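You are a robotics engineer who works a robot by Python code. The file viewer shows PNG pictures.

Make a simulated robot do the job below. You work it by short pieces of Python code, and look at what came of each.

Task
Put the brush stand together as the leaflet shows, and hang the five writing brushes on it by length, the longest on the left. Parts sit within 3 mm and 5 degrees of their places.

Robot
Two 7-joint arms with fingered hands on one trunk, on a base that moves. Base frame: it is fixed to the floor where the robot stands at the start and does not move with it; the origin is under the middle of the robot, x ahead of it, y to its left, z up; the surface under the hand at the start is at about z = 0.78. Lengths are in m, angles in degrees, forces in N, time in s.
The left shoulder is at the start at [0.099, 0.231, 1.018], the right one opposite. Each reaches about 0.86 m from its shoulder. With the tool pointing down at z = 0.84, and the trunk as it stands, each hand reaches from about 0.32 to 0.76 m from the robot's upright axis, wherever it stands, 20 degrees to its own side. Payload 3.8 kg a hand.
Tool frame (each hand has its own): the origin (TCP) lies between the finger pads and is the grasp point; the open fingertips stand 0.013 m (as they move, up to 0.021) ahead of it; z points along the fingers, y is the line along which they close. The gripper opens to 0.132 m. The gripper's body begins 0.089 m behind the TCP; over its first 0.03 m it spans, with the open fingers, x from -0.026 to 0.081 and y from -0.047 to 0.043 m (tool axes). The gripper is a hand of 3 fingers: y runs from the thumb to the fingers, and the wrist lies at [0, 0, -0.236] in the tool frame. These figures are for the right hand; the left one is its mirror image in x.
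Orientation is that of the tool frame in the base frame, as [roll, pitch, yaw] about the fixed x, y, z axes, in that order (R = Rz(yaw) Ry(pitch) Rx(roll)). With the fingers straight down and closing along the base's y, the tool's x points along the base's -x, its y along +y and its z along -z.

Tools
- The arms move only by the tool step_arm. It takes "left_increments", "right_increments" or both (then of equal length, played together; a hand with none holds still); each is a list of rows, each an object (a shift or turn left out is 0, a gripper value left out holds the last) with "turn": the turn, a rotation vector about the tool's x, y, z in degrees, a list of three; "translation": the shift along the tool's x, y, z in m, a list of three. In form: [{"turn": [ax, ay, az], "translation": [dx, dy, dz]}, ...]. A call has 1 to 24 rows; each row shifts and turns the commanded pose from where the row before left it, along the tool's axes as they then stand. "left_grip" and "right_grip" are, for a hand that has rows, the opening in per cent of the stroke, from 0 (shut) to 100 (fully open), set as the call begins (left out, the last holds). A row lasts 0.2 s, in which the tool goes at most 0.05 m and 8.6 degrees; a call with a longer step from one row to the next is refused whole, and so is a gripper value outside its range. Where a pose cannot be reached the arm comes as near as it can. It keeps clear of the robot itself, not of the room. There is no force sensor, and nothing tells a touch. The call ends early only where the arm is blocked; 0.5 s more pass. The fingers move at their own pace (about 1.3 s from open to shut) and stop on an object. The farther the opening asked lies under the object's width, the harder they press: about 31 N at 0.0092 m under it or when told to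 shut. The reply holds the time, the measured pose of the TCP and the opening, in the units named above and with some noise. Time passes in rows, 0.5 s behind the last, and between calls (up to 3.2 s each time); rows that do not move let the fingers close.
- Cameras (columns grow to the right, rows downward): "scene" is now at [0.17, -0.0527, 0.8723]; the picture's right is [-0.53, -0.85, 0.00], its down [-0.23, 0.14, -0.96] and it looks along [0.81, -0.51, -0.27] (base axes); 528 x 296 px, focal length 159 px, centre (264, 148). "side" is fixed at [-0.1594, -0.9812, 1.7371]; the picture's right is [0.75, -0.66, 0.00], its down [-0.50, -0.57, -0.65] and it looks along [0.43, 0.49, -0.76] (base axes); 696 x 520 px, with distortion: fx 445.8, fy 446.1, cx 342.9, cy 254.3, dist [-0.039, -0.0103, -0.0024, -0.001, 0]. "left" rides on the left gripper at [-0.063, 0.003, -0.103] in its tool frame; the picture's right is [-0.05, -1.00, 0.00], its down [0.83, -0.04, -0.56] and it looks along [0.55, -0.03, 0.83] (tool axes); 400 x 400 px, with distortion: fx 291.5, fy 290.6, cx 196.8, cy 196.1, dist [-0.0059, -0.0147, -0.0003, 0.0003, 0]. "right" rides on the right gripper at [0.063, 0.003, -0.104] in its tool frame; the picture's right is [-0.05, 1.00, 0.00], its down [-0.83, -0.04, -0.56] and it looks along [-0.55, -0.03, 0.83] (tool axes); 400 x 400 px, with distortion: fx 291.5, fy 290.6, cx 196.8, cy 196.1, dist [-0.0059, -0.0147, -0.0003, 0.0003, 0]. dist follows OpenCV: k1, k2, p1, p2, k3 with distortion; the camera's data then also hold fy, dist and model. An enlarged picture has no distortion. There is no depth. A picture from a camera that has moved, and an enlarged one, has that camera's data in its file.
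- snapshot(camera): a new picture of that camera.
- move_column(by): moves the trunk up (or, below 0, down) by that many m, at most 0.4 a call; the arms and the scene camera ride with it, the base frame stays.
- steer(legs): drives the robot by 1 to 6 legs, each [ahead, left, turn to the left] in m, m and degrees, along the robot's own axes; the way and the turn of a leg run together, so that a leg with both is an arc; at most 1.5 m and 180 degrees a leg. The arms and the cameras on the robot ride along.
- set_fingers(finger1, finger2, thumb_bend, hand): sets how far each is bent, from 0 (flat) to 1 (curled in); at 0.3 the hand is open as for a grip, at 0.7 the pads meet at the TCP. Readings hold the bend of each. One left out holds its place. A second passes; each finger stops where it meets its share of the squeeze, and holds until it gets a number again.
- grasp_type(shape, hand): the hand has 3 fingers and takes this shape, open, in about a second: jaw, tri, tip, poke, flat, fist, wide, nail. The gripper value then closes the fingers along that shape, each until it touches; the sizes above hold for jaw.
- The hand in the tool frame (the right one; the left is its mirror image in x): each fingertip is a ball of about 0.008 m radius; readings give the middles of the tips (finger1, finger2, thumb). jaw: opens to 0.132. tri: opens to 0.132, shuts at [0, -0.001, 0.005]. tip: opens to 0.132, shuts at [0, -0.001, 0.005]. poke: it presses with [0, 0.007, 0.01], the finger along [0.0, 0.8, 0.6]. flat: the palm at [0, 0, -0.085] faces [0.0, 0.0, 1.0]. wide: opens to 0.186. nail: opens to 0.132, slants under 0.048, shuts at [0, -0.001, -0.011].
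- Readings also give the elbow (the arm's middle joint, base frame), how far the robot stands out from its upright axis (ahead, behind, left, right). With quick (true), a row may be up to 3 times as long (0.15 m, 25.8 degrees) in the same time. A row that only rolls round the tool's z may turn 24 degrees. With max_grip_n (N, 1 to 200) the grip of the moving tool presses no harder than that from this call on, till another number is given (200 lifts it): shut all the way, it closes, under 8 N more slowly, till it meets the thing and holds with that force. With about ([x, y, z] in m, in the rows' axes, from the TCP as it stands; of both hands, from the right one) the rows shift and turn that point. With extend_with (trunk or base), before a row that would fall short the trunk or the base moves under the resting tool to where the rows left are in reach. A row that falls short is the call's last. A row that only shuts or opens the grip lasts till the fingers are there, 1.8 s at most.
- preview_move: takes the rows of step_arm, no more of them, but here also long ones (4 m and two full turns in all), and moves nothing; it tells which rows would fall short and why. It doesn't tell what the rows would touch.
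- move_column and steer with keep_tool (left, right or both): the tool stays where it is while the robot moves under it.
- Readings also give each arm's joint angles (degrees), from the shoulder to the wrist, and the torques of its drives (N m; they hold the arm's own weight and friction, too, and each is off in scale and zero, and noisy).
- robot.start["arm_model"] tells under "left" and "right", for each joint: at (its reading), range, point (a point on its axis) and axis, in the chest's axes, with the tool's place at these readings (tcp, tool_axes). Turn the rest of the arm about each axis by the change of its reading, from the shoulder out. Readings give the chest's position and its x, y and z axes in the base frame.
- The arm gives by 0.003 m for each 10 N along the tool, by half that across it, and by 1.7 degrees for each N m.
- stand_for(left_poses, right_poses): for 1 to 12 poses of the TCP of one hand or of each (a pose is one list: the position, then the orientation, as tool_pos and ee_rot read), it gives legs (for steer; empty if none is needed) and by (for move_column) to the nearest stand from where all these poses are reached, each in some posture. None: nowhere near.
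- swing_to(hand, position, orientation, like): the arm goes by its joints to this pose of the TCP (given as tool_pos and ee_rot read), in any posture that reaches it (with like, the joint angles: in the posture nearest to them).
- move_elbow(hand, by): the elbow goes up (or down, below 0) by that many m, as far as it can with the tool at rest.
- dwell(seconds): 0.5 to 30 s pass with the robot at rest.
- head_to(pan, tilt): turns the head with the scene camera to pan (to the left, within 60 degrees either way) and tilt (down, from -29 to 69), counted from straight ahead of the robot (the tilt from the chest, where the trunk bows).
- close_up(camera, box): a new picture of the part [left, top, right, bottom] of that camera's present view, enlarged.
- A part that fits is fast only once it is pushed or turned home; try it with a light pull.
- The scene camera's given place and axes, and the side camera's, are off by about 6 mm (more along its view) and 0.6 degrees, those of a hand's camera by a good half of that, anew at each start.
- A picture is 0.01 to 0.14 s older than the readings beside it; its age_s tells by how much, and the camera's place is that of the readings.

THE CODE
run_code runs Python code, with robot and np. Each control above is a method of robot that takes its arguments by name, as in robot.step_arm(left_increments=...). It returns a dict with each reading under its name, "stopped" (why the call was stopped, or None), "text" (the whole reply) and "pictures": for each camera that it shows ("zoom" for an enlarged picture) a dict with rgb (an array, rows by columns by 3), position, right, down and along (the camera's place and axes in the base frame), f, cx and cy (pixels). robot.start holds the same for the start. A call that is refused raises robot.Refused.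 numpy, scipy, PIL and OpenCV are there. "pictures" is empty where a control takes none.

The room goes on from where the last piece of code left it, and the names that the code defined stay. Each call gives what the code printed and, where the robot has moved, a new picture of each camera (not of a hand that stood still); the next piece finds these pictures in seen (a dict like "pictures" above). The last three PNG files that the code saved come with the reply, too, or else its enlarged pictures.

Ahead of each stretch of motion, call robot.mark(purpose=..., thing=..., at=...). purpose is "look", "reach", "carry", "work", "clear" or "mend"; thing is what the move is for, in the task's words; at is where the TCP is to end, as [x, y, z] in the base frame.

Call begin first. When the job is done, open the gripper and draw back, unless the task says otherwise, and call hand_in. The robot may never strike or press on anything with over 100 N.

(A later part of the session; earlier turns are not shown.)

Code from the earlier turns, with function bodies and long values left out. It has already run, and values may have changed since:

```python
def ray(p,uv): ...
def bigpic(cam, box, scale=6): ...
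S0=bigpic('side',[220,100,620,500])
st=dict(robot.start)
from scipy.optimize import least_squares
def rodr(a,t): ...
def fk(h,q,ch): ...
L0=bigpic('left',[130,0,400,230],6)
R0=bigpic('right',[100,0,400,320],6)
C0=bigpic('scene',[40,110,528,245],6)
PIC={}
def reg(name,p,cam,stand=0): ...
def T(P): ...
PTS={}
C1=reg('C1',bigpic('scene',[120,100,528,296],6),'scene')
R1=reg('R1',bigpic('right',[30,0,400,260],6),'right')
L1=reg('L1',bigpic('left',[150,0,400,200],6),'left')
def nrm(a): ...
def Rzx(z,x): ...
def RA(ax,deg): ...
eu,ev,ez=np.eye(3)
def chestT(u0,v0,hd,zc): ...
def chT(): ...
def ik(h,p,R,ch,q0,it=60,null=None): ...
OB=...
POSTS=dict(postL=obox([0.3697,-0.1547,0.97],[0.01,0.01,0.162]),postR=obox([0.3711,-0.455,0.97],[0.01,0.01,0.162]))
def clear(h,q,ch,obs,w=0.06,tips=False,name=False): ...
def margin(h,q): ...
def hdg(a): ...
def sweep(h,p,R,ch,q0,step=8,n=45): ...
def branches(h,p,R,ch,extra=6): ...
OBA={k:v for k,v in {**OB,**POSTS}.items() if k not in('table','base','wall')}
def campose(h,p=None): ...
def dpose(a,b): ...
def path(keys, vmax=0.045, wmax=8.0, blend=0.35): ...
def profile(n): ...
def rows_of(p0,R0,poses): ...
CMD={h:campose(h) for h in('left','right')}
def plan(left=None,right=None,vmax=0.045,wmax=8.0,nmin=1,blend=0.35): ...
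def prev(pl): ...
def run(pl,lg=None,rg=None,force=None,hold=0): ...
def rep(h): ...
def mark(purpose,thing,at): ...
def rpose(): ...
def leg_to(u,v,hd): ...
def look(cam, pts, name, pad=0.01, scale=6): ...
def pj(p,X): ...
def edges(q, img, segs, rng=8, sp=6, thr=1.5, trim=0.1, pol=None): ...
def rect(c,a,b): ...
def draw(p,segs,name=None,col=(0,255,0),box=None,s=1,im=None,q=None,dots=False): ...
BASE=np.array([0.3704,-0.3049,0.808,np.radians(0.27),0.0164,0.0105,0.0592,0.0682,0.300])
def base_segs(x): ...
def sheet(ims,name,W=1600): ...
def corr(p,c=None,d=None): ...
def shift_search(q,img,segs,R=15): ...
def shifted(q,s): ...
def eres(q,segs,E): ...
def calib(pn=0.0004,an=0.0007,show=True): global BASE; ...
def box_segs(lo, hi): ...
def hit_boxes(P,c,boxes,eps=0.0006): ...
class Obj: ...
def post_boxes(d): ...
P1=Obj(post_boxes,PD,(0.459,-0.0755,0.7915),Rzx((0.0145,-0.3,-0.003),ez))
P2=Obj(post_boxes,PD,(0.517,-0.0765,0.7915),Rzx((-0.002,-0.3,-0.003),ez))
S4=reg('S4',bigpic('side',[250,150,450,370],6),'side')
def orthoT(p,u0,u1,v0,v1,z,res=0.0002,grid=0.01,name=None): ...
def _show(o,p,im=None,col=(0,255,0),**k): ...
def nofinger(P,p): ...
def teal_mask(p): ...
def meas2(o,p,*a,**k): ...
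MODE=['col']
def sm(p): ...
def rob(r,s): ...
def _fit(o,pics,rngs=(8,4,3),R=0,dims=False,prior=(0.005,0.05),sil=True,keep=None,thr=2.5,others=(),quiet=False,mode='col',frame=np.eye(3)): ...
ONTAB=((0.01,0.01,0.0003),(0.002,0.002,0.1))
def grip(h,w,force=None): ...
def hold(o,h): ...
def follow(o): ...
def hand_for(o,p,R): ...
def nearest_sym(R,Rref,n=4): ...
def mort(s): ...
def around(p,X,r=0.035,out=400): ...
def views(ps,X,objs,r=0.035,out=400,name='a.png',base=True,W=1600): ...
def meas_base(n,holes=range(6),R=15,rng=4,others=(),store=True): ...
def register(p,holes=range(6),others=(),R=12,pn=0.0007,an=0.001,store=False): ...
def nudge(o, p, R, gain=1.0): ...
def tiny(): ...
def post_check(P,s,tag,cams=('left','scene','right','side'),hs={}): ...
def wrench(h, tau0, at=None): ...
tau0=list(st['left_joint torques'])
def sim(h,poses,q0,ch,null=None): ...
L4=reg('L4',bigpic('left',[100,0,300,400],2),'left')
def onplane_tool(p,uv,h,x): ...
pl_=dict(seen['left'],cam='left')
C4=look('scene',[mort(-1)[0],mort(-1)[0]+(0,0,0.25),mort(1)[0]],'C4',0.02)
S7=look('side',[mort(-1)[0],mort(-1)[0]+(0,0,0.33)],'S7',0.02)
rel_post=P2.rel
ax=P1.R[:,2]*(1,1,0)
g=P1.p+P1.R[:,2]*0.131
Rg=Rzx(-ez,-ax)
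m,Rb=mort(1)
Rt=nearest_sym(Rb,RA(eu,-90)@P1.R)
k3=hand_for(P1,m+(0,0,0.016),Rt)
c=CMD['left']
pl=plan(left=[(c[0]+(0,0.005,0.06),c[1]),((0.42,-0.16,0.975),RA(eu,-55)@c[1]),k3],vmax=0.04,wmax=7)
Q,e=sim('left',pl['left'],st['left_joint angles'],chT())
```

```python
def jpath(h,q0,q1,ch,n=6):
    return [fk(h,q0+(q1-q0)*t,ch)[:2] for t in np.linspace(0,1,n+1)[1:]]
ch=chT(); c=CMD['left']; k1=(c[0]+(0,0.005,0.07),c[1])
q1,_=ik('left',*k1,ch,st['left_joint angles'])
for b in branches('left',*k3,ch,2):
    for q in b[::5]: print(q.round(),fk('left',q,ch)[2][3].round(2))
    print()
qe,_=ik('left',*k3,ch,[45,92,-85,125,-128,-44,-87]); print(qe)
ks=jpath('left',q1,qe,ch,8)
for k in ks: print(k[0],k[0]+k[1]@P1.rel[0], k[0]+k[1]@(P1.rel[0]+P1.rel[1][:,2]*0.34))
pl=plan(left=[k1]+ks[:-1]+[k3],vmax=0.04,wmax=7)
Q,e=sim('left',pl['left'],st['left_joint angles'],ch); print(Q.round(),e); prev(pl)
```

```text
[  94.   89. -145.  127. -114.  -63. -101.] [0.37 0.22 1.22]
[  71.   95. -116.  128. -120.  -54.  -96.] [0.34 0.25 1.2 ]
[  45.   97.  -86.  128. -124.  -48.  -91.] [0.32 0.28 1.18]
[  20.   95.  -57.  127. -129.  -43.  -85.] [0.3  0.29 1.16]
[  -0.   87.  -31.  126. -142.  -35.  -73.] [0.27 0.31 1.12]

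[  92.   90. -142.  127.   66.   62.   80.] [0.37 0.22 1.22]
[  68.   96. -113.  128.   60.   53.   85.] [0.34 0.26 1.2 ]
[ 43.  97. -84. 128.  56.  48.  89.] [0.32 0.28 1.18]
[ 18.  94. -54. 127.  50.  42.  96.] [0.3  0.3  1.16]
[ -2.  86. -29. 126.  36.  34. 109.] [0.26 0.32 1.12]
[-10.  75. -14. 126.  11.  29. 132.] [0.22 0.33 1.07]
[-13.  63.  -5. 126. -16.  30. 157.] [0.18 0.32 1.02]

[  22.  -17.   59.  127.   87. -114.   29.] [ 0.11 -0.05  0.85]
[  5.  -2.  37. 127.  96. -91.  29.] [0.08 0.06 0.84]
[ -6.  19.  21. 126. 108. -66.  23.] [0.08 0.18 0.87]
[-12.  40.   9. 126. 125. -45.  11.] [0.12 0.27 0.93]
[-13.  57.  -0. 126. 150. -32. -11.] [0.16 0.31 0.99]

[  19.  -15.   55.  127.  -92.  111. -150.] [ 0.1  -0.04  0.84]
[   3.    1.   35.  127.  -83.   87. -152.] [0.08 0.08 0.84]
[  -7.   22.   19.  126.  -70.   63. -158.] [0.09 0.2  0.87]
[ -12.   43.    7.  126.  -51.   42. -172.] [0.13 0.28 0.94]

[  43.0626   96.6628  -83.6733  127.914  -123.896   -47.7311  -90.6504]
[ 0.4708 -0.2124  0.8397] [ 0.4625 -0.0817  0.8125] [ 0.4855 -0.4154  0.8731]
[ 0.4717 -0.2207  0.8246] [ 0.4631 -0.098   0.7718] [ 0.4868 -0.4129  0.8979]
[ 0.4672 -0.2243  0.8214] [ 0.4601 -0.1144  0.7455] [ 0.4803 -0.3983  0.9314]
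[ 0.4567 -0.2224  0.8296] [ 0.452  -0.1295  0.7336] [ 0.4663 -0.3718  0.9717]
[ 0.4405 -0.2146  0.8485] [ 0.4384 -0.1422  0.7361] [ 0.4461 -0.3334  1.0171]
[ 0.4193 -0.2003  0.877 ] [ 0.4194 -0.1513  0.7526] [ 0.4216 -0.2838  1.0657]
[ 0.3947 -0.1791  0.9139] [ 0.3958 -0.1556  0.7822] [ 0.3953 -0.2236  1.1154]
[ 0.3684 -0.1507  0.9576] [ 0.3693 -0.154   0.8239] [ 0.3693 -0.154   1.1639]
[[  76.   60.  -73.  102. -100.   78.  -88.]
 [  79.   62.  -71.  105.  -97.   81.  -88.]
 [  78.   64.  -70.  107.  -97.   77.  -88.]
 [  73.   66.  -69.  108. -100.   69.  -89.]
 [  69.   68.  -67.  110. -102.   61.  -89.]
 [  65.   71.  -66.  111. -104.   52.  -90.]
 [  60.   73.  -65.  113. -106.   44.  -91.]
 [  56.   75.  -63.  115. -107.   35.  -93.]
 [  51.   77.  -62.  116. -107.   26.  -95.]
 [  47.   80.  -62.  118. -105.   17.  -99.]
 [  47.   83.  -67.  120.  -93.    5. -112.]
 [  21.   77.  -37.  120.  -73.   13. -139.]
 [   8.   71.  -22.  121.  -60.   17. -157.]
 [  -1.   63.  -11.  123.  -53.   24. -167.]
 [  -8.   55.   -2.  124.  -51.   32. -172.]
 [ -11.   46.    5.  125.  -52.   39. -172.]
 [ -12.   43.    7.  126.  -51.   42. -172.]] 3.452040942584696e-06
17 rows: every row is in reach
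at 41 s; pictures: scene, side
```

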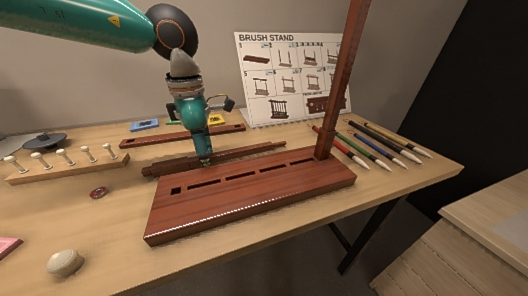

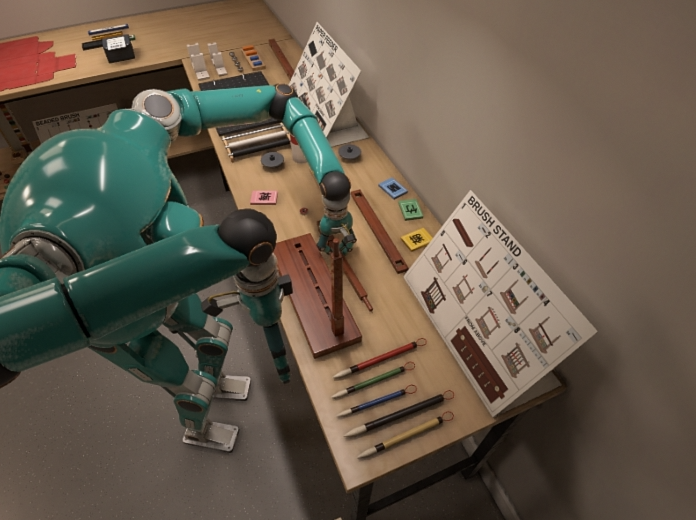

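```python
c=CMD['left']
pl=plan(left=[(c[0]+(0,0.005,0.06),c[1]),((0.42,-0.16,0.975),RA(eu,-55)@c[1]),k3],vmax=0.04,wmax=6)
mark('carry','the second post',k3[0]); run(pl,hold=2)
post_check(P1,1,'8',cams=('left','scene','side'),hs={'left':[0],'scene':[0,2,3,4],'side':[0,2,3]})
```

```text
left at [ 0.369  -0.1509  0.9562] err [ 0.6 -0.3 -1.5] [ 0.09  0.   -0.18] w 0.0164 q [ -12   43    7  125  -51   43 -173] elb [0.127 0.278 0.942]
le8 22 med 0.19 [ 0.4  0.3 -0.2] [-0.01  0.01 -0.01]
sc8 126 med 0.79 [ 0.   0.2 -0.2] [-0.   -0.   -0.01]
si8 81 med 0.20 [-0.  0. -0.] [-0. -0. -0.]
p [ 0.3699 -0.1561  0.8252] moved [-0.  -2.   2.8] [-0.5  -0.19  0.17] n,med [(103, 1.44), (112, 0.54), (80, 1.81)] 
tip-mortise [ 0.6 -2.1 17.3] [-0.41 -0.19 -0.01]
at 46 s; pictures: scene, left, side, a.png
```

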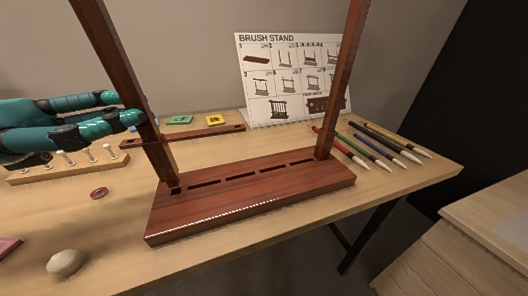

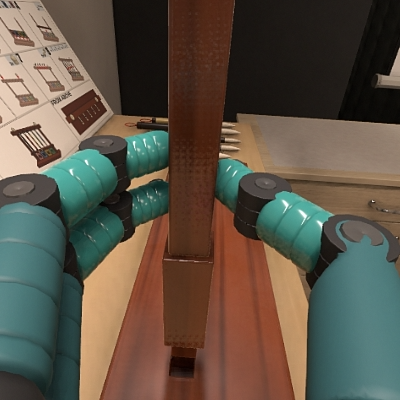

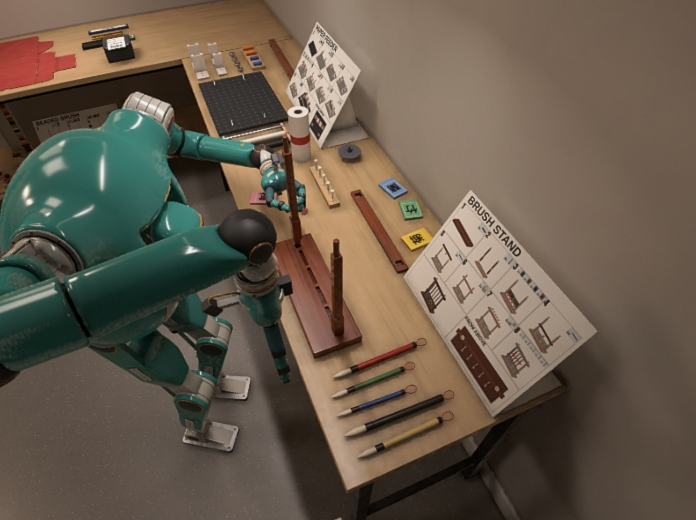

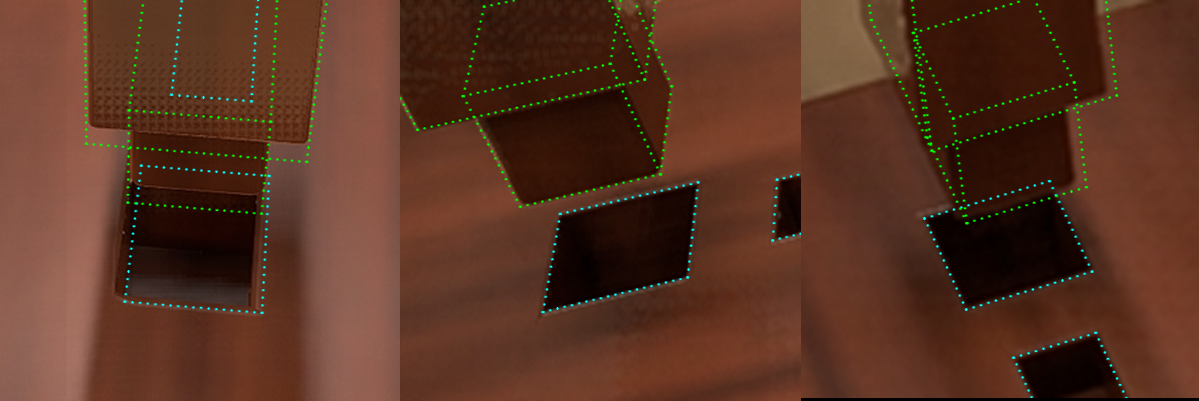

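```python
ps=[PIC['le8'],PIC['sc8'],PIC['si8']]; PIC['le8']['d']=np.zeros(6)
P1.p+=(-0.001,0,0.003)
P1.fit(ps,rngs=(14,8,4,3),mode='mix',prior=(0.005,0.02)); hold(P1,'left')
print('tip-mortise',*dpose((P1.p,P1.R),(m,nearest_sym(Rb,P1.R))),P1.rel[0])
views(ps,m+(0,0,0.012),[P1],r=0.025,out=500)
```

```text
p [ 0.3702 -0.1574  0.8271] moved [ 1.4 -1.3 -1.1] [-0.69  0.09 -0.3 ] n,med [(114, 0.47), (71, 2.1), (53, 1.32)] 
tip-mortise [ 0.9 -3.4 19.1] [-1.1  -0.09 -0.31] [0.1292 0.0013 0.0036]
at 46 s; pictures: a.png
```

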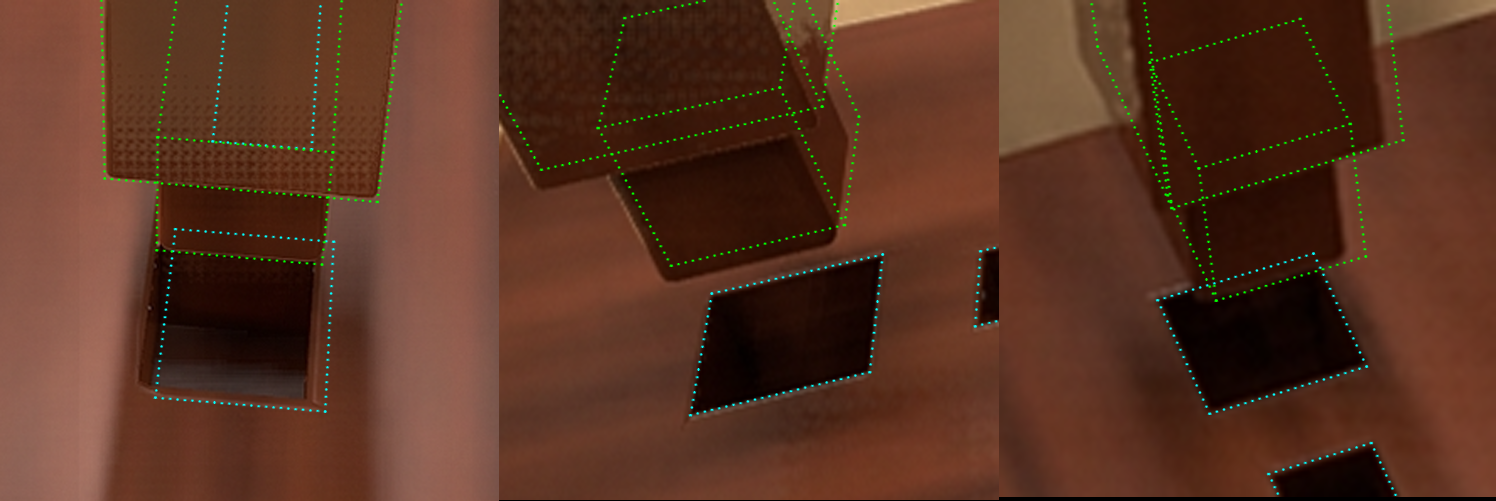

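```python
def reg_obj(p,o,pn=0.0015,an=0.001,rngs=(14,8,4),mode='mix',keep=None,sil=True):
    MODE[0]=mode; S=o.segs()
    for rg in rngs:
        E=o.meas(p,rg,0,sil,keep,2.5,())
        f=lambda d:np.r_[rob(eres(corr(p,None,d),S,E),max(1,rg/4))/3,d[:3]/pn,d[3:]/an]
        p['d']=least_squares(f,p.get('d',np.zeros(6)),x_scale=0.001).x
    print('cam shift',T(corr(p)['position']-corr(p,None,np.zeros(6))['position'])*1000,np.round(np.degrees(p['d'][3:]),2),len(E),np.median(np.abs(eres(corr(p),S,E))))
P1.p+=(-0.0015,0.001,-0.0005)
P1.fit(ps[1:],rngs=(8,4,3),mode='mix',prior=(0.005,0.01)); hold(P1,'left')
print('tip-mortise',*dpose((P1.p,P1.R),(m,nearest_sym(Rb,P1.R))),P1.rel[0])
reg_obj(ps[0],P1)
views(ps,m+(0,0,0.012),[P1],r=0.025,out=500)
```

```text
p [ 0.3685 -0.1568  0.8267] moved [-0.3 -0.4  0.1] [0.32 0.16 0.23] n,med [(113, 1.0), (78, 0.49)] 
tip-mortise [-0.8 -2.8 18.7] [-0.78  0.06 -0.08] [ 0.1296 -0.0004  0.0029]
cam shift [-1.5905  1.1794  0.7135] [-0.01  0.02 -0.02] 123 0.6732002558050223
at 46 s; pictures: a.png
```

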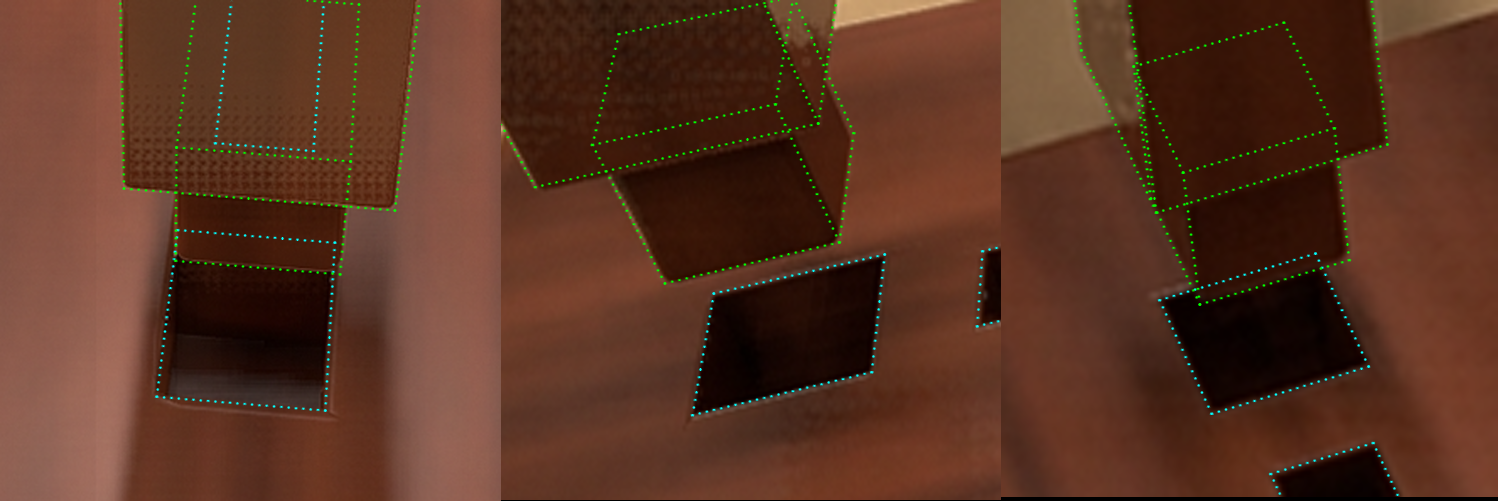

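```python
run(plan(left=nudge(P1,m+(0,0,0.0035),nearest_sym(Rb,P1.R)),vmax=0.01),hold=2)
follow(P1); pts=[m+(0.012,0.025,0),m+(-0.012,-0.045,0),m+(0,0,0.11)]
ps=[look('left',pts+[m+(0,0,0.19)],'le9',0.012,scale=4),look('scene',pts+[m+(0,-0.2,0),m+(0,0,0.2)],'sc9',0.012),look('side',pts+[m+(0,0,0.3)],'si9',0.012)]
ps[0]['d']=PIC['le8']['d'].copy(); ps[1]['d']=PIC['sc8']['d'].copy(); register(ps[1],[2,3,4],R=5)
P1.fit(ps[1:],rngs=(6,4,3),mode='mix',prior=(0.002,0.005),keep=lambda P,p:P[:,2]>0.006); hold(P1,'left')
print('tip-mortise',*dpose((P1.p,P1.R),(m,nearest_sym(Rb,P1.R))),P1.rel[0])
reg_obj(ps[0],P1,keep=lambda P,p:P[:,2]>0.006,rngs=(8,4))
views(ps,m+(0,0,0.005),[P1],r=0.02,out=400)
```

```text
left at [ 0.3696 -0.1495  0.9429] err [0.5 0.2 0.5] [-0.29 -0.1  -0.14] w 0.0161 q [ -12   40    7  123  -53   45 -173] elb [0.121 0.272 0.933]
sc9 104 med 0.90 [-0.1  0.2 -0.3] [-0.   -0.01 -0.  ]
p [ 0.369  -0.1548  0.8123] moved [-0.5 -0.3 -1.1] [-0.    0.07  0.03] n,med [(92, 0.93), (65, 0.44)] 
tip-mortise [-0.3 -0.8  4.4] [-0.38 -0.03  0.07] [ 0.1307 -0.0009  0.0032]
cam shift [-1.7589  1.894   1.2378] [-0.02  0.02 -0.03] 105 0.8008662223579391
at 47 s; pictures: scene, left, side, a.png
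```

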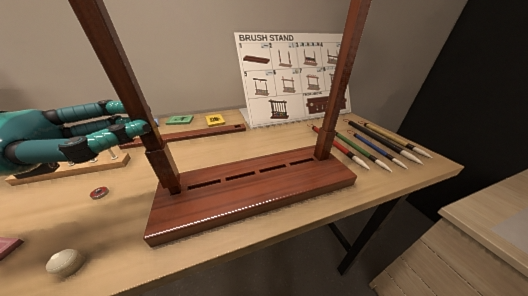

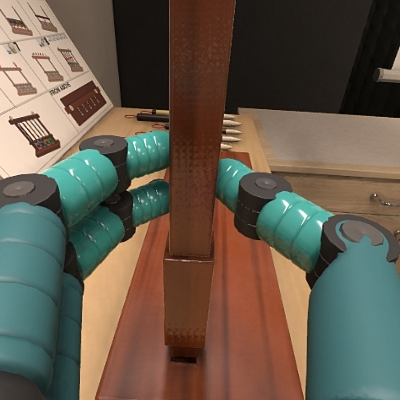

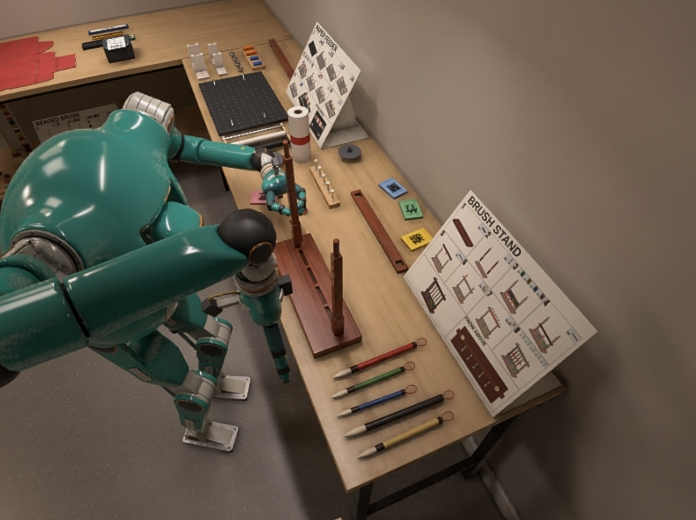

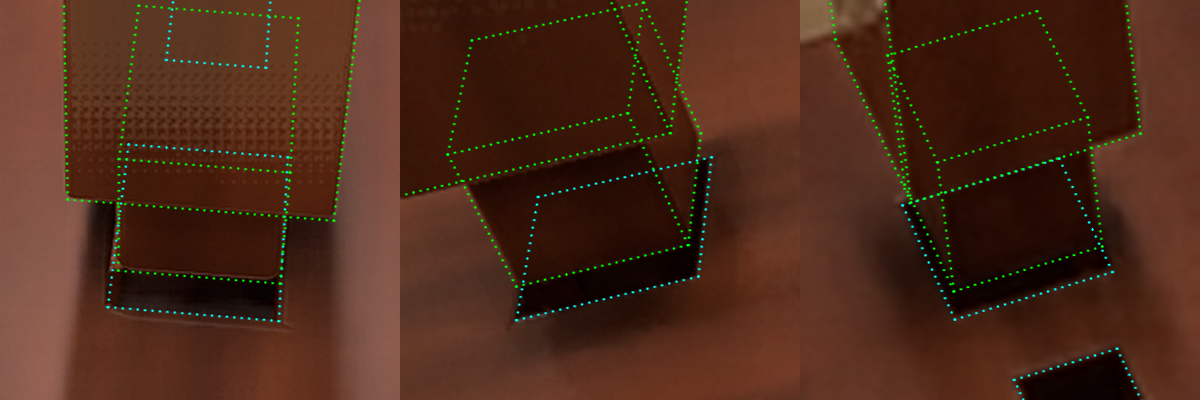

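```python
tau0=list(st['left_joint torques']); c=CMD['left']
mark('work','the second post, pushed home',c[0]+(0,0,-0.026))
run(plan(left=[(c[0]+(0.0003,0.0008,-0.002),c[1]),(c[0]+(0.0003,0.0008,-0.011),c[1])],vmax=0.003)); F=wrench('left',tau0); print(F)
if F[0][2]<3:
    c=CMD['left']; run(plan(left=(c[0]+(0,0,-0.016),c[1]),vmax=0.005),hold=1); print(wrench('left',tau0))
ps=[look(c_,[m+(0.012,0.025,0),m+(-0.012,-0.025,0),m+(0,0,0.04)],'t'+c_,0.012) for c_ in('left','scene','side')]
views(ps,m+(0,0,0.008),[],r=0.025,base=False,out=300)
```

```text
left at [ 0.3697 -0.1499  0.9308] err [ 0.3 -1.  -0.7] [-0.15 -0.01 -0.2 ] w 0.0161 q [ -10   30   12  122  -62   54 -168] elb [0.097 0.233 0.903]
(array([ 0.2,  3.1, -0.8]), array([-0.01,  0.02, -0.3 ]))
left at [ 0.3686 -0.1496  0.9197] err [-0.8 -0.7  4.2] [-0.51 -0.11 -0.31] w 0.0161 q [ -10   29   11  119  -62   56 -171] elb [0.093 0.226 0.896]
(array([0.6, 2.8, 9.1]), array([ 0.26,  0.02, -0.2 ]))
at 50 s; pictures: scene, left, side, a.png
```

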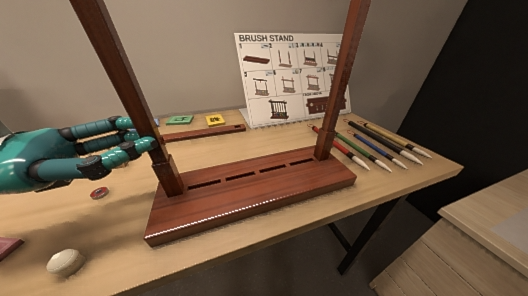

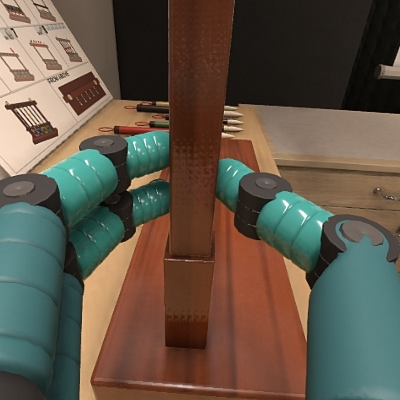

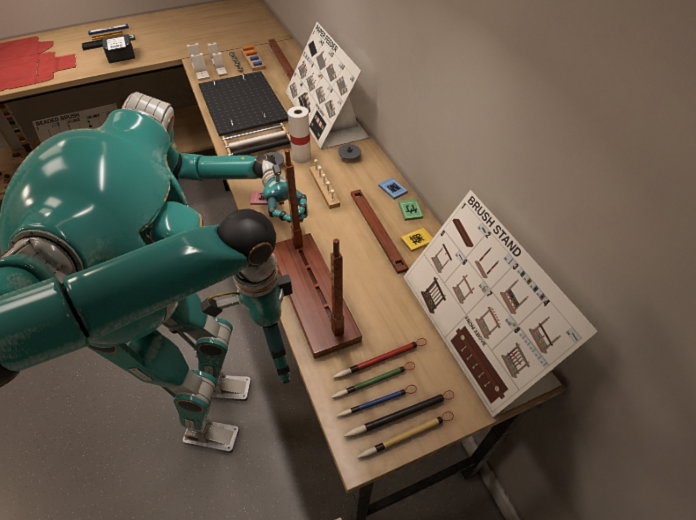

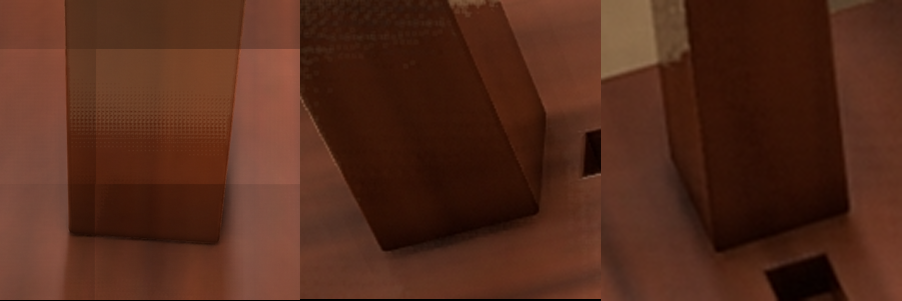

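```python
def tile_boxes(d): return [([-d[0]/2,-d[1]/2,-d[2]/2],[d[0]/2,d[1]/2,d[2]/2])]
TD=[0.058,0.081,0.0098]
def mk_tile(tl,tr,br,bl):
    P=[T(PTS[k]) for k in(tl,tr,br,bl)]; up=nrm((P[0]+P[1]-P[2]-P[3])*(1,1,0)); c=np.mean(P,0); c[2]=0.7849
    o=Obj(tile_boxes,TD,c,np.array([np.cross(up,ez),up,ez]).T); return o
TL=dict(pink=mk_tile('pkTL','pkTR','pkBR','pkBL'),blue=mk_tile('blTL','blTR','blBR','blBL'),yellow=mk_tile('yeTL','yeTR','yeBR','yeBL'),green=mk_tile('grTR','grBR','grBL','grTL'))
TL['green'].mask=False; TL['blue'].mask=False
for k,ps_ in dict(pink=[L0,L1,C0,S0],blue=[R1,S4,C1],yellow=[R1,R0,S4],green=[R1,R0,S4]).items():
    TL[k].fit(ps_,rngs=(6,3),dims=True,prior=((0.005,0.005,0.002),(0.002,0.002,0.1))); print(k,np.degrees(np.arctan2(TL[k].R[1,1],TL[k].R[0,1])))
def slot(i): Rb=rodr(ez,BASE[3]); return BASE[:3]+Rb[:,1]*(1.5-i)*BASE[7],Rb@np.array([-ev,ez,-eu]).T
def relA(sx,dy=-0.008): return np.array([0,dy,0.008]),Rzx(-ez,sx*ev)     # hand pose in the tile frame
def relB(al,dx=0.0,y=0.026):
    a=np.radians(al); z=-np.array([np.sin(a),np.cos(a),0]); return np.array([dx,y,0])-0.005*z,Rzx(z,eu)
def comp(o,r): return o[0]+o[1]@r[0],o[1]@r[1]
def HO(roll=0,p=(0.49,-0.28,0.93)): return np.array(p,float),RA(ev,roll)@np.array([-eu,ez,ev]).T
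def trace(h,keys,q0,ch,obs,c0=None,w=0.06,lab=''):
    old=CMD[h]; CMD[h]=c0 or old; pl=plan(**{h:keys}); CMD[h]=old
    Q,e=sim(h,pl[h],q0,ch); cs=[clear(h,q,ch,obs,w,name=True) for q in Q]; i=int(np.argmin([c[0] for c in cs]))
    em=max(np.linalg.norm(fk(h,q,ch)[0]-p[0]) for q,p in zip(Q,pl[h]))
    print(lab,h,len(Q),'rows q',Q[-1].round().astype(int),'elb',fk(h,Q[-1],ch)[2][3].round(2),'min clear %d %s @%d end %d'%(cs[i][0]*1000,cs[i][1],i,cs[-1][0]*1000),'margin %d'%min(margin(h,q) for q in Q),'jump %d'%np.abs(np.diff(np.vstack([q0,Q]),axis=0)).max(),'err %.1f'%(em*1000))
    return Q[-1]
def up(k,d): return (k[0]+np.array([0,0,d]),k[1])
def off(k,d): return (k[0]+np.array(d,float),k[1])
ch=chT(); c=CMD['left']; t=TL['pink']
for sx in(-1,1):
    g=comp((t.p,t.R),relA(sx)); k1=off(c,(0,0.07,0.005))
    q=trace('left',[k1,up(g,0.12),g],st['left_joint angles'],ch,OBA,lab='pick%d'%sx)
    a=comp(HO(),relA(sx)); q=trace('left',[up(g,0.10),off(a,(0,0.2,0)),a],q,ch,OBA,c0=g,lab='ho')
b=comp(HO(),relB(25)); q=trace('right',[((0.28,-0.34,1.08),b[1]),up(b,0.06),b],st['right_joint angles'],ch,OBA,w=0.035,lab='ho')
s=slot(0); k=comp((s[0]+(0,0,0.029),s[1]),relB(25)); q=trace('right',[((0.40,-0.28,0.95),k[1]),up(k,0.03),k],q,ch,OBA,c0=b,w=0.02,lab='ins')
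```

```text
p [0.3393 0.1013 0.7848] moved [-0.4 -0.1 -0.1] [-0.02  0.01 -0.19] n,med [(62, 0.83), (62, 0.62), (73, 0.32), (58, 1.21)] [0.0574 0.0803 0.0093]
pink -22.61655219181178
p [ 0.7394 -0.0133  0.7852] moved [-0.8 -0.3  0.3] [-0.    0.   -0.41] n,med [(62, 0.65), (62, 0.92), (62, 0.66)] [0.0572 0.0804 0.009 ]
blue -77.27651406862815
p [ 0.7047 -0.2429  0.7854] moved [-0.9 -0.2  0.5] [-0.   -0.    0.05] n,med [(62, 0.18), (63, 0.49), (58, 0.61)] [0.0566 0.0804 0.0093]
yellow -174.11812493475358
p [ 0.7451 -0.1241  0.7861] moved [-0.5 -1.   1.2] [-0.01  0.   -0.03] n,med [(62, 0.17), (65, 0.15), (62, 1.01)] [0.0571 0.0797 0.0094]
green -102.47601345549666
pick-1 left 19 rows q [ -66  107   32  134 -114   45  -33] elb [0.27 0.3  1.25] min clear 65 postL @0 end 117 margin 0 jump 17 err 5.4
ho left 22 rows q [  21   32   -1   96  -67   52 -166] elb [0.25 0.14 0.89] min clear 18 roll @14 end 48 margin 0 jump 13 err 0.1
pick1 left 23 rows q [  97   97 -147  144 -151   48 -172] elb [0.34 0.25 1.24] min clear 42 roll @5 end 171 margin 0 jump 122 err 87.9
ho left 22 rows q [  91   79  -98  104 -164  -20 -172] elb [0.41 0.16 1.21] min clear 50 postL @8 end 82 margin 0 jump 120 err 104.5
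ho right 14 rows q [ -66  147   84  126 -117   35  162] elb [-0.03 -0.66  1.28] min clear 25 postR @9 end 44 margin 0 jump 21 err 322.0
ins right 16 rows q [-66 147  76 130 -79  25  53] elb [-0.03 -0.66  1.27] min clear 36 postR @3 end 75 margin 0 jump 12 err 213.0
at 50 s; pictures: none, as the robot has not moved
```

```python
qR=np.array(st['right_joint angles']); ch=chT()
for pz in [((0.2,-0.58,0.93),Rzx(-ez,-eu)),((0.2,-0.58,1.10),Rzx(-ez+0.8*hdg(0),-eu)),((0.25,-0.60,0.95),Rzx(-ez+0.4*hdg(0),-eu))]:
    q=trace('right',[(np.array(pz[0]),pz[1])],qR,ch,OBA)
    b=sweep('right',np.array(pz[0]),pz[1],ch,q,n=60)
    for q in b[::5]: print('   ',q.round().astype(int),fk('right',q,ch)[2][3].round(2))
```

```text
right 6 rows q [-53 145  57 110 -69  60 112] elb [-0.05 -0.65  1.31] min clear 145 postR @2 end 145 margin 2 jump 5 err 0.0
    [-49 146  52 110 -67  57 111] [-0.05 -0.64  1.32]
 right 7 rows q [-35 111  65 132 -82  53 118] elb [-0.23 -0.67  1.28] min clear 153 postR @0 end 183 margin 9 jump 5 err 0.0
    [-63 111  93 132 -85  54 118] [-0.23 -0.67  1.28]
    [-35 111  65 132 -82  53 118] [-0.23 -0.67  1.28]
    [ -6 111  37 133 -81  53 118] [-0.23 -0.67  1.28]
    [ 22 113   9 135 -79  51 118] [-0.23 -0.67  1.29]
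    [ 26 132  -4 135 -65  31 109] [-0.23 -0.61  1.37]
    [ 22 146  -9 135 -40  19  86] [-0.21 -0.55  1.43]
 right 5 rows q [-53 136  57 115 -84  42 118] elb [-0.1  -0.67  1.3 ] min clear 134 postR @4 end 134 margin 8 jump 11 err 0.0
    [-34 146  31 116 -70  27 112] [-0.07 -0.63  1.36]
    [-53 136  57 115 -84  42 118] [-0.1  -0.67  1.3 ]
at 50 s; pictures: none, as the robot has not moved
```

```python
def swing_check(h,q0,q1,ch,obs,w=0.132,n=10,pr=True):
    out=[]
    for t in np.linspace(0,1,n+1):
        q=q0+(q1-q0)*t; p,R,pts,_=fk(h,q,ch); c=clear(h,q,ch,obs,w,tips=True,name=True); out.append(c[0])
        if pr: print('  %.1f'%t,p.round(2),'dir',R[:,2].round(2),'elb',pts[3].round(2),'%d %s'%(c[0]*1000,c[1]))
    return min(out)
b=comp(HO(),relB(25))
for tgt in [((0.24,-0.40,1.02),b[1])]:
    for br in branches('right',np.array(tgt[0]),tgt[1],ch,3):
        print([tuple(q.round().astype(int).tolist()) for q in br[::6]])
q1,e=ik('right',np.array((0.24,-0.42,1.02)),b[1],ch,[100,60,-80,110,-80,60,140]); print(q1,e)
swing_check('right',qR,q1,ch,{**OB,**POSTS})
```

```text
[(73, 43, -35, 141, 71, -113, -23), (95, 60, -61, 142, 79, -86, -16), (123, 66, -92, 142, 81, -64, -11), (150, 59, -123, 142, 82, -41, -7)]
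[(145, 61, -117, 142, -98, 46, 172), (117, 65, -85, 142, -99, 68, 168), (90, 58, -55, 141, -102, 91, 163)]
[112.8662  69.2768 -82.3944 141.7226 -99.1048  68.9366 162.8414] 2.6563396863425046e-07
  0.0 [ 0.2  -0.58  1.1 ] dir [-0. -0. -1.] elb [-0.09 -0.64  1.35] 141 postR
  0.1 [ 0.17 -0.64  1.12] dir [ 0.07 -0.11 -0.99] elb [-0.14 -0.64  1.36] 184 postR
  0.2 [ 0.14 -0.68  1.12] dir [ 0.14 -0.16 -0.98] elb [-0.19 -0.64  1.35] 225 postR
  0.3 [ 0.13 -0.7   1.11] dir [ 0.21 -0.16 -0.96] elb [-0.22 -0.65  1.32] 249 postR
  0.4 [ 0.13 -0.7   1.09] dir [ 0.27 -0.13 -0.95] elb [-0.23 -0.67  1.28] 246 postR
  0.5 [ 0.15 -0.68  1.06] dir [ 0.34 -0.07 -0.94] elb [-0.23 -0.68  1.25] 215 postR
  0.6 [ 0.18 -0.63  1.04] dir [ 0.38 -0.01 -0.92] elb [-0.2  -0.7   1.22] 164 postR
  0.7 [ 0.22 -0.58  1.03] dir [ 0.41  0.05 -0.91] elb [-0.15 -0.71  1.21] 109 postR
  0.8 [ 0.24 -0.52  1.03] dir [ 0.42  0.08 -0.9 ] elb [-0.1  -0.71  1.22] 83 postR
  0.9 [ 0.25 -0.46  1.03] dir [ 0.42  0.06 -0.9 ] elb [-0.05 -0.7   1.25] 101 postR
  1.0 [ 0.24 -0.42  1.02] dir [ 0.42  0.   -0.91] elb [-0.01 -0.68  1.29] 84 body
at 50 s; pictures: none, as the robot has not moved
```

```python
t=TL['pink']; g=comp((t.p,t.R),relA(-1)); c=CMD['left']; k1=off(c,(0,0.07,0.005)); qL=np.array(st['left_joint angles'])
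for br in branches('left',*g,ch,3): print([tuple(q.round().astype(int).tolist()) for q in br[::6]])
for lab,keys in dict(a=[k1,up(g,0.12),up(g,0.03)],b=[k1,((0.40,0.0,0.88),Rzx(-ez-0.2*ev,hdg(120))),up(g,0.03)],c=[k1,((0.36,-0.03,0.86),Rzx(-ez-0.5*ev,hdg(130))),up(g,0.03)]).items():
    q=trace('left',keys,qL,ch,OBA,lab=lab); prev(plan(left=keys+[g]))
qp,_=ik('left',*g,ch,[0,80,-20,138,-110,70,-26]); print(qp.round())
for roll in(-25,0,25):
    a=comp(HO(roll,(0.49,-0.28,0.95)),relA(-1)); print(roll,HO(roll)[1][:,1].round(2))
    q=trace('left',[up(g,0.09),((0.49,-0.04,0.95),RA(eu,-30)@Rzx(-ez,hdg(100))),off(a,(0,0.06,0)),a],qp,ch,OBA,c0=g,lab='ho')
```

```text
[(104, 113, -143, 138, -121, 45, -33), (71, 112, -109, 140, -119, 44, -31), (37, 112, -75, 140, -117, 42, -30), (4, 113, -40, 139, -115, 41, -29), (-29, 121, -11, 137, -116, 32, -23), (-40, 140, -11, 136, -138, 15, 7)]
[(59, -17, 97, 140, -46, -114, -5), (85, -8, 123, 139, -56, -93, -22), (105, 12, 144, 138, -61, -66, -39)]
[(-36, 133, -10, 136, 55, -21, 171), (-14, 115, -23, 138, 65, -39, 152), (20, 113, -57, 139, 64, -42, 150), (54, 112, -91, 140, 62, -43, 149), (87, 113, -126, 139, 60, -44, 148)]
[(-66, 107, 32, 134, -114, 45, -33), (-36, 93, 10, 136, -113, 60, -41), (-23, 62, 15, 137, -120, 90, -56)]
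a left 19 rows q [ -66  100   40  137 -108   54  -39] elb [0.24 0.32 1.24] min clear 64 postL @0 end 133 margin 0 jump 14 err 5.2
19 rows: left hand would fall short: row 11, 12 (row 11: joint 1, 4 at its end (1 is at the shoulder); short by 0.014 m and 8.0 degrees; another posture of the arm reaches the last pose; with extend_with the robot looks for a place from which the rows are in reach)
left fingertips at the last pose, as now bent (base frame): [[0.368, -0.008, 0.787], [0.35, 0.008, 0.786], [0.339, -0.021, 0.788]]
b left 19 rows q [ -35   82   21  139 -110   74  -47] elb [0.19 0.35 1.15] min clear 64 postL @0 end 133 margin 0 jump 10 err 0.1
19 rows: every row is in reach
c left 17 rows q [ -35   82   21  139 -110   74  -47] elb [0.19 0.35 1.15] min clear 65 postL @0 end 133 margin 0 jump 12 err 0.0
18 rows: every row is in reach
[ -41.  100.   12.  136. -113.   53.  -37.]
-25 [-0.42  0.    0.91]
ho left 22 rows q [ -66  147   34  103  -99  -55 -103] elb [0.39 0.11 1.26] min clear 27 postL @16 end 47 margin 0 jump 78 err 40.6
0 [0. 0. 1.]
ho left 21 rows q [ -66  134   63  112   -1    7 -172] elb [0.36 0.17 1.27] min clear 29 postL @17 end 38 margin 0 jump 25 err 69.1
25 [0.42 0.   0.91]
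ho left 21 rows q [ -66  138   56   98   28   31 -172] elb [0.37 0.15 1.27] min clear 50 postL @16 end 78 margin 0 jump 21 err 64.8
at 50 s; pictures: scene, side
```

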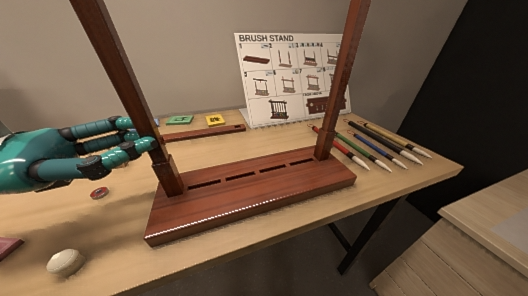

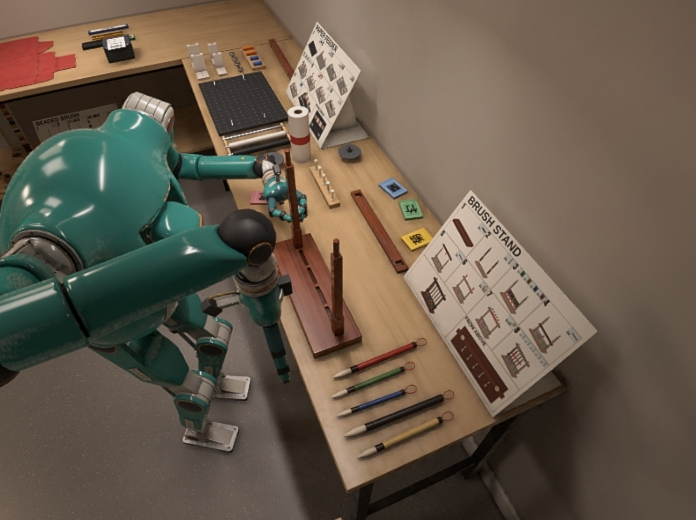

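```python
keysP=[k1,((0.40,0.0,0.88),Rzx(-ez-0.2*ev,hdg(120))),up(g,0.03)]
qp=trace('left',keysP+[g],qL,ch,OBA,lab='b')
for roll in(-25,0,25):
    a=comp(HO(roll,(0.49,-0.28,0.95)),relA(-1))
    q=trace('left',[up(g,0.04),((0.46,-0.02,0.92),RA(eu,-35)@Rzx(-ez,hdg(115))),off(a,(0,0.08,0)),a],qp,ch,OBA,c0=g,lab='ho%d'%roll)
    if roll==0: qa,a0=q,a
ch2=chestT(*rpose(),1.08); print(rpose())
qa,_=ik('left',*a0,ch2,qa); print(qa.round())
for k in('blue','yellow','green'):
    for sx in(1,-1):
        t=TL[k]; g_=comp((t.p,t.R),relA(sx))
        q=trace('left',[off(a0,(0,0.06,0)),((0.60,-0.12,0.92),RA(eu,-30)@g_[1]),up(g_,0.05),g_],qa,ch2,OBA,c0=a0,lab=k+str(sx))
```

```text
b left 19 rows q [ -31   83   11  136 -115   70  -45] elb [0.2  0.35 1.14] min clear 65 postL @0 end 117 margin 0 jump 10 err 0.0
ho-25 left 20 rows q [  23    1   27  102 -101   84 -172] elb [0.18 0.01 0.85] min clear 19 postL @17 end 39 margin 0 jump 25 err 59.6
ho0 left 19 rows q [  21   35   -3   98  -65   49 -163] elb [0.26 0.15 0.9 ] min clear 48 postL @15 end 62 margin 5 jump 9 err 0.0
ho25 left 18 rows q [  21   38   -6   99  -62   46 -140] elb [0.27 0.16 0.91] min clear 49 postL @14 end 60 margin 5 jump 9 err 0.0
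(np.float64(-0.03833281069747492), np.float64(-0.1608536465984889), -28.8)
[  29.   46.    2.  114.  -68.   42. -145.]
blue1 left 30 rows q [  91   55 -147    2 -164  -84 -172] elb [0.45 0.05 1.01] min clear -6 postL @16 end 124 margin 0 jump 159 err 247.3
blue-1 left 16 rows q [  81   63  -43   42 -105   91 -145] elb [0.45 0.08 1.03] min clear 52 postL @1 end 115 margin 19 jump 14 err 0.1
yellow1 left 22 rows q [ 104   30  -58    7 -105   85  -57] elb [ 0.43 -0.13  1.06] min clear -12 postL @21 end -12 margin 4 jump 33 err 3.6
yellow-1 left 21 rows q [ 111   64  -99   80 -100   62 -172] elb [0.46 0.04 1.13] min clear 21 pegs @15 end 84 margin 0 jump 70 err 135.5
green1 left 29 rows q [-66 147  66  60 -61  58  25] elb [0.42 0.08 1.14] min clear 49 postL @1 end 93 margin 0 jump 29 err 56.7
green-1 left 16 rows q [  96   45  -49   18 -110   88 -172] elb [ 0.46 -0.04  1.05] min clear 51 postL @1 end 67 margin 0 jump 25 err 0.1
at 50 s; pictures: none, as the robot has not moved
```

```python
c=CMD['left']; mark('clear','the second post',c[0]+(0,0.07,0))
run(plan(left=(c[0]+(0,0,0.004),c[1]),vmax=0.004),lg=0.072,hold=2)
t=TL['pink']; g=comp((t.p,t.R),relA(-1)); c=CMD['left']
pl=plan(left=[off(c,(0,0.07,0.003)),((0.40,0.0,0.88),Rzx(-ez-0.2*ev,hdg(120))),up(g,0.03)],vmax=0.04,wmax=7.5)
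if prev(pl): mark('reach','the pink tile',g[0]); run(pl,hold=1)
def corners(o): return o.segs().reshape(-1,3)
Lp=look('left',corners(t),'Lp',0.015,scale=3); p_old=(t.p.copy(),t.R.copy())
t.fit([Lp],rngs=(14,8,4),prior=((0.005,0.005,0.003),(0.002,0.002,0.05))); t.show(Lp,s=0.6,name='a.png'); print(st['left_fingertips'])
```

```text
left at [ 0.3689 -0.1497  0.9196] err [-0.5 -0.8  0.1] [-0.28 -0.03 -0.11] w 0.0693 q [ -10   30   11  120  -62   55 -170] elb [0.093 0.226 0.898]
20 rows: every row is in reach
left at [0.3325 0.1051 0.8219] err [ 0.6  0.8 -0.9] [ 0.21  0.12 -0.17] w 0.0711 q [ -31   76   20  139 -111   81  -50] elb [0.179 0.353 1.116]
p [0.3388 0.1031 0.7847] moved [-0.5  1.8 -0.1] [0.   0.   0.02] n,med [(62, 0.31)] 
[[-0.0121, 0.0439, 0.0048], [0.0118, 0.0434, 0.0054], [0.0004, -0.0455, 0.004]]
at 55 s; pictures: scene, left, side, a.png
```

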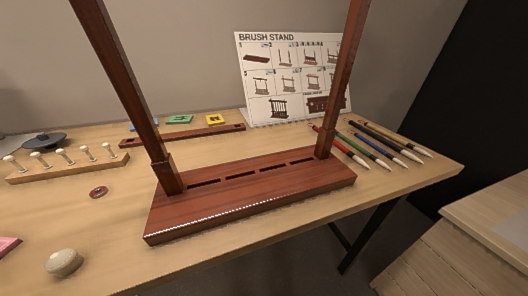

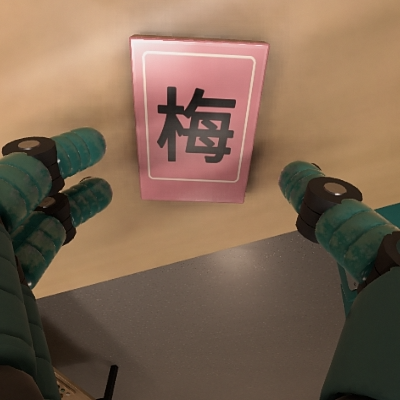

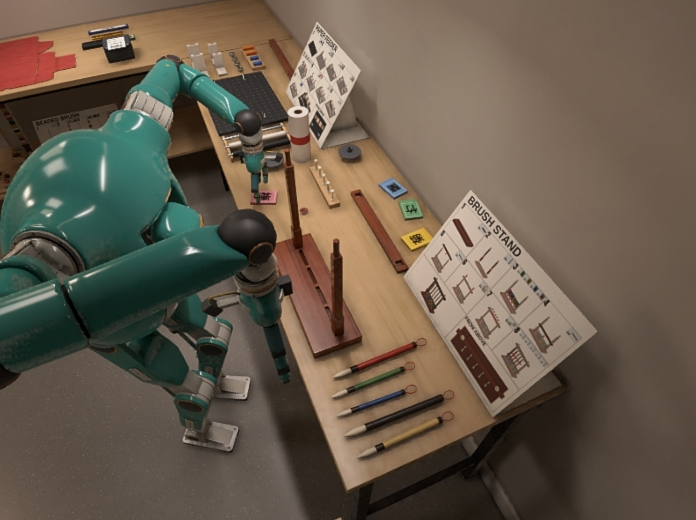

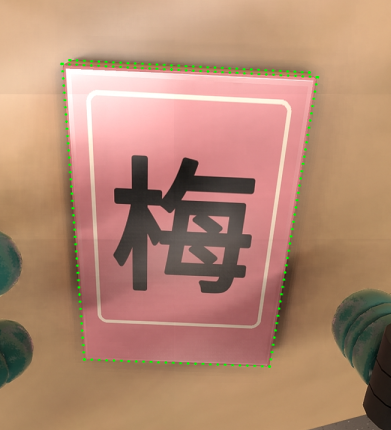

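```python
TD=[0.0574,0.0803,0.0094]
for o in TL.values(): o.dims=np.array(TD)
g=comp((t.p,t.R),relA(-1)); g=(g[0],Rzx(-ez,g[1][:,0])); tau0=list(st['left_joint torques'])
run(plan(left=g,vmax=0.012),hold=1); print(wrench('left',tau0))
grip('left',0,force=15); print(wrench('left',tau0))
Lp=look('left',corners(t),'Lp',0.015,scale=3)
t.fit([Lp],rngs=(14,8,4),prior=((0.005,0.005,0.003),(0.02,0.02,0.05))); hold(t,'left'); print(t.rel); t.show(Lp,s=0.5,name='a.png');
```

```text
left at [0.3321 0.1061 0.7942] err [ 0.8 -0.1  1.5] [ 0.42 -0.22 -0.12] w 0.0711 q [ -28   75   13  137 -116   78  -50] elb [0.18  0.352 1.107]
(array([-1.4,  1.4,  7.8]), array([-0.08, -0.12,  0.03]))
left at [0.3321 0.1064 0.7943] err [0.7 0.2 1.6] [ 0.33 -0.02 -0.21] w 0.064 q [ -28   75   13  137 -116   78  -50] elb [0.18  0.352 1.107]
   tips [[-0.0115, 0.0404, 0.004], [0.0122, 0.0396, 0.0051], [-0.0004, -0.041, 0.0045]]
(array([-0.9,  0.5,  9.1]), array([ 0.22, -0.24,  0.08]))
p [0.338  0.104  0.7842] moved [-0.7  0.9 -0.5] [-0.42 -0.76  0.06] n,med [(61, 0.4)] 
(array([-0.0064,  0.    ,  0.01  ]), array([[-0.0046, -0.9998,  0.0168],
       [-1.    ,  0.0047,  0.0074],
       [-0.0074, -0.0167, -0.9998]]))
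at 57 s; pictures: scene, left, side, a.png
```

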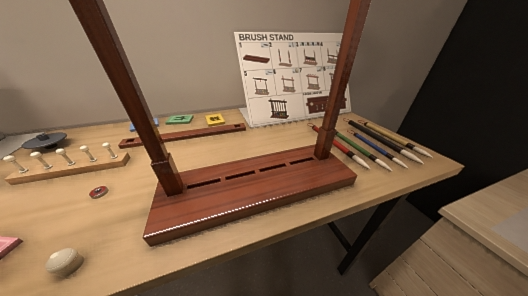

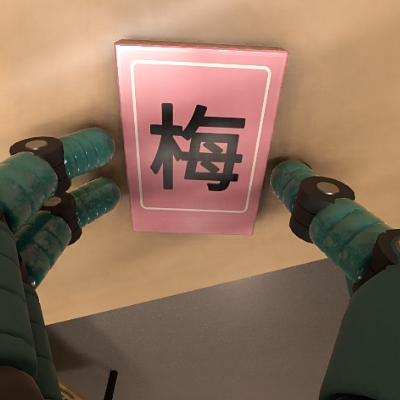

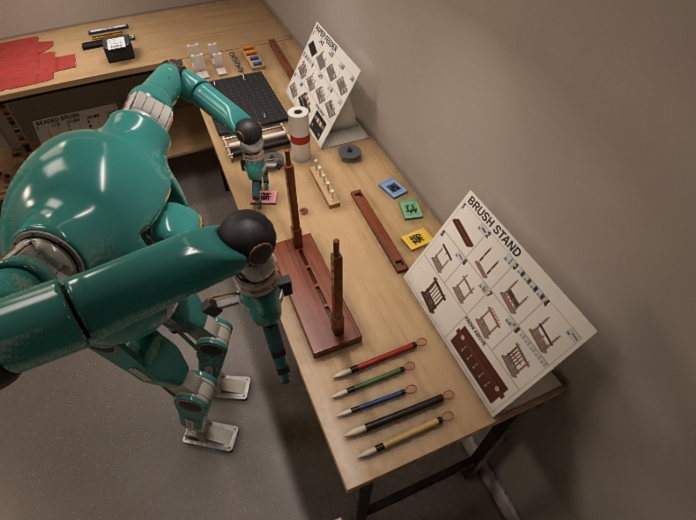

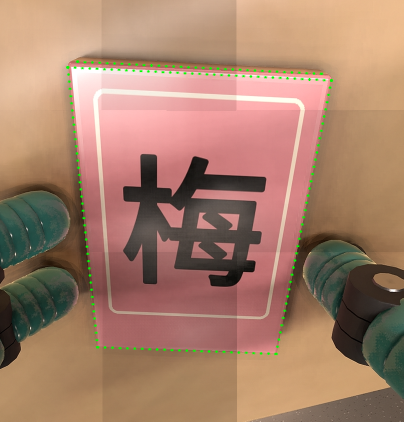

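```python
c=CMD['left']
run(plan(left=up(c,0.002),vmax=0.004),lg=0,force=20,hold=3); print(wrench('left',tau0),st['left_fingertips'])
Lp=look('left',corners(t),'Lp',0.02,scale=3)
t.fit([Lp],rngs=(14,8,4),prior=((0.005,0.005,0.003),(0.02,0.02,0.05))); hold(t,'left'); print(t.rel); t.show(Lp,s=0.5,name='a.png');
```

```text
left at [0.3336 0.106  0.7951] err [ 2.3 -0.1  0.4] [ 0.38 -0.19 -0.23] w 0.0533 q [ -28   75   13  137 -116   78  -50] elb [0.18  0.35  1.102]
(array([0.3, 2.9, 4.8]), array([-0.17, -0.13,  0.04])) [[-0.0115, 0.0347, 0.0055], [0.0123, 0.0361, 0.0044], [-0.0003, -0.0347, 0.0029]]
p [0.339  0.1051 0.7838] moved [ 1.   1.1 -0.5] [-0.53 -0.16 -0.2 ] n,med [(51, 0.22)] 
(array([-0.0053,  0.0011,  0.0114]), array([[-0.0015, -0.9998,  0.0205],
       [-0.9999,  0.0019,  0.0169],
       [-0.017 , -0.0205, -0.9996]]))
at 58 s; pictures: scene, left, side, a.png
```

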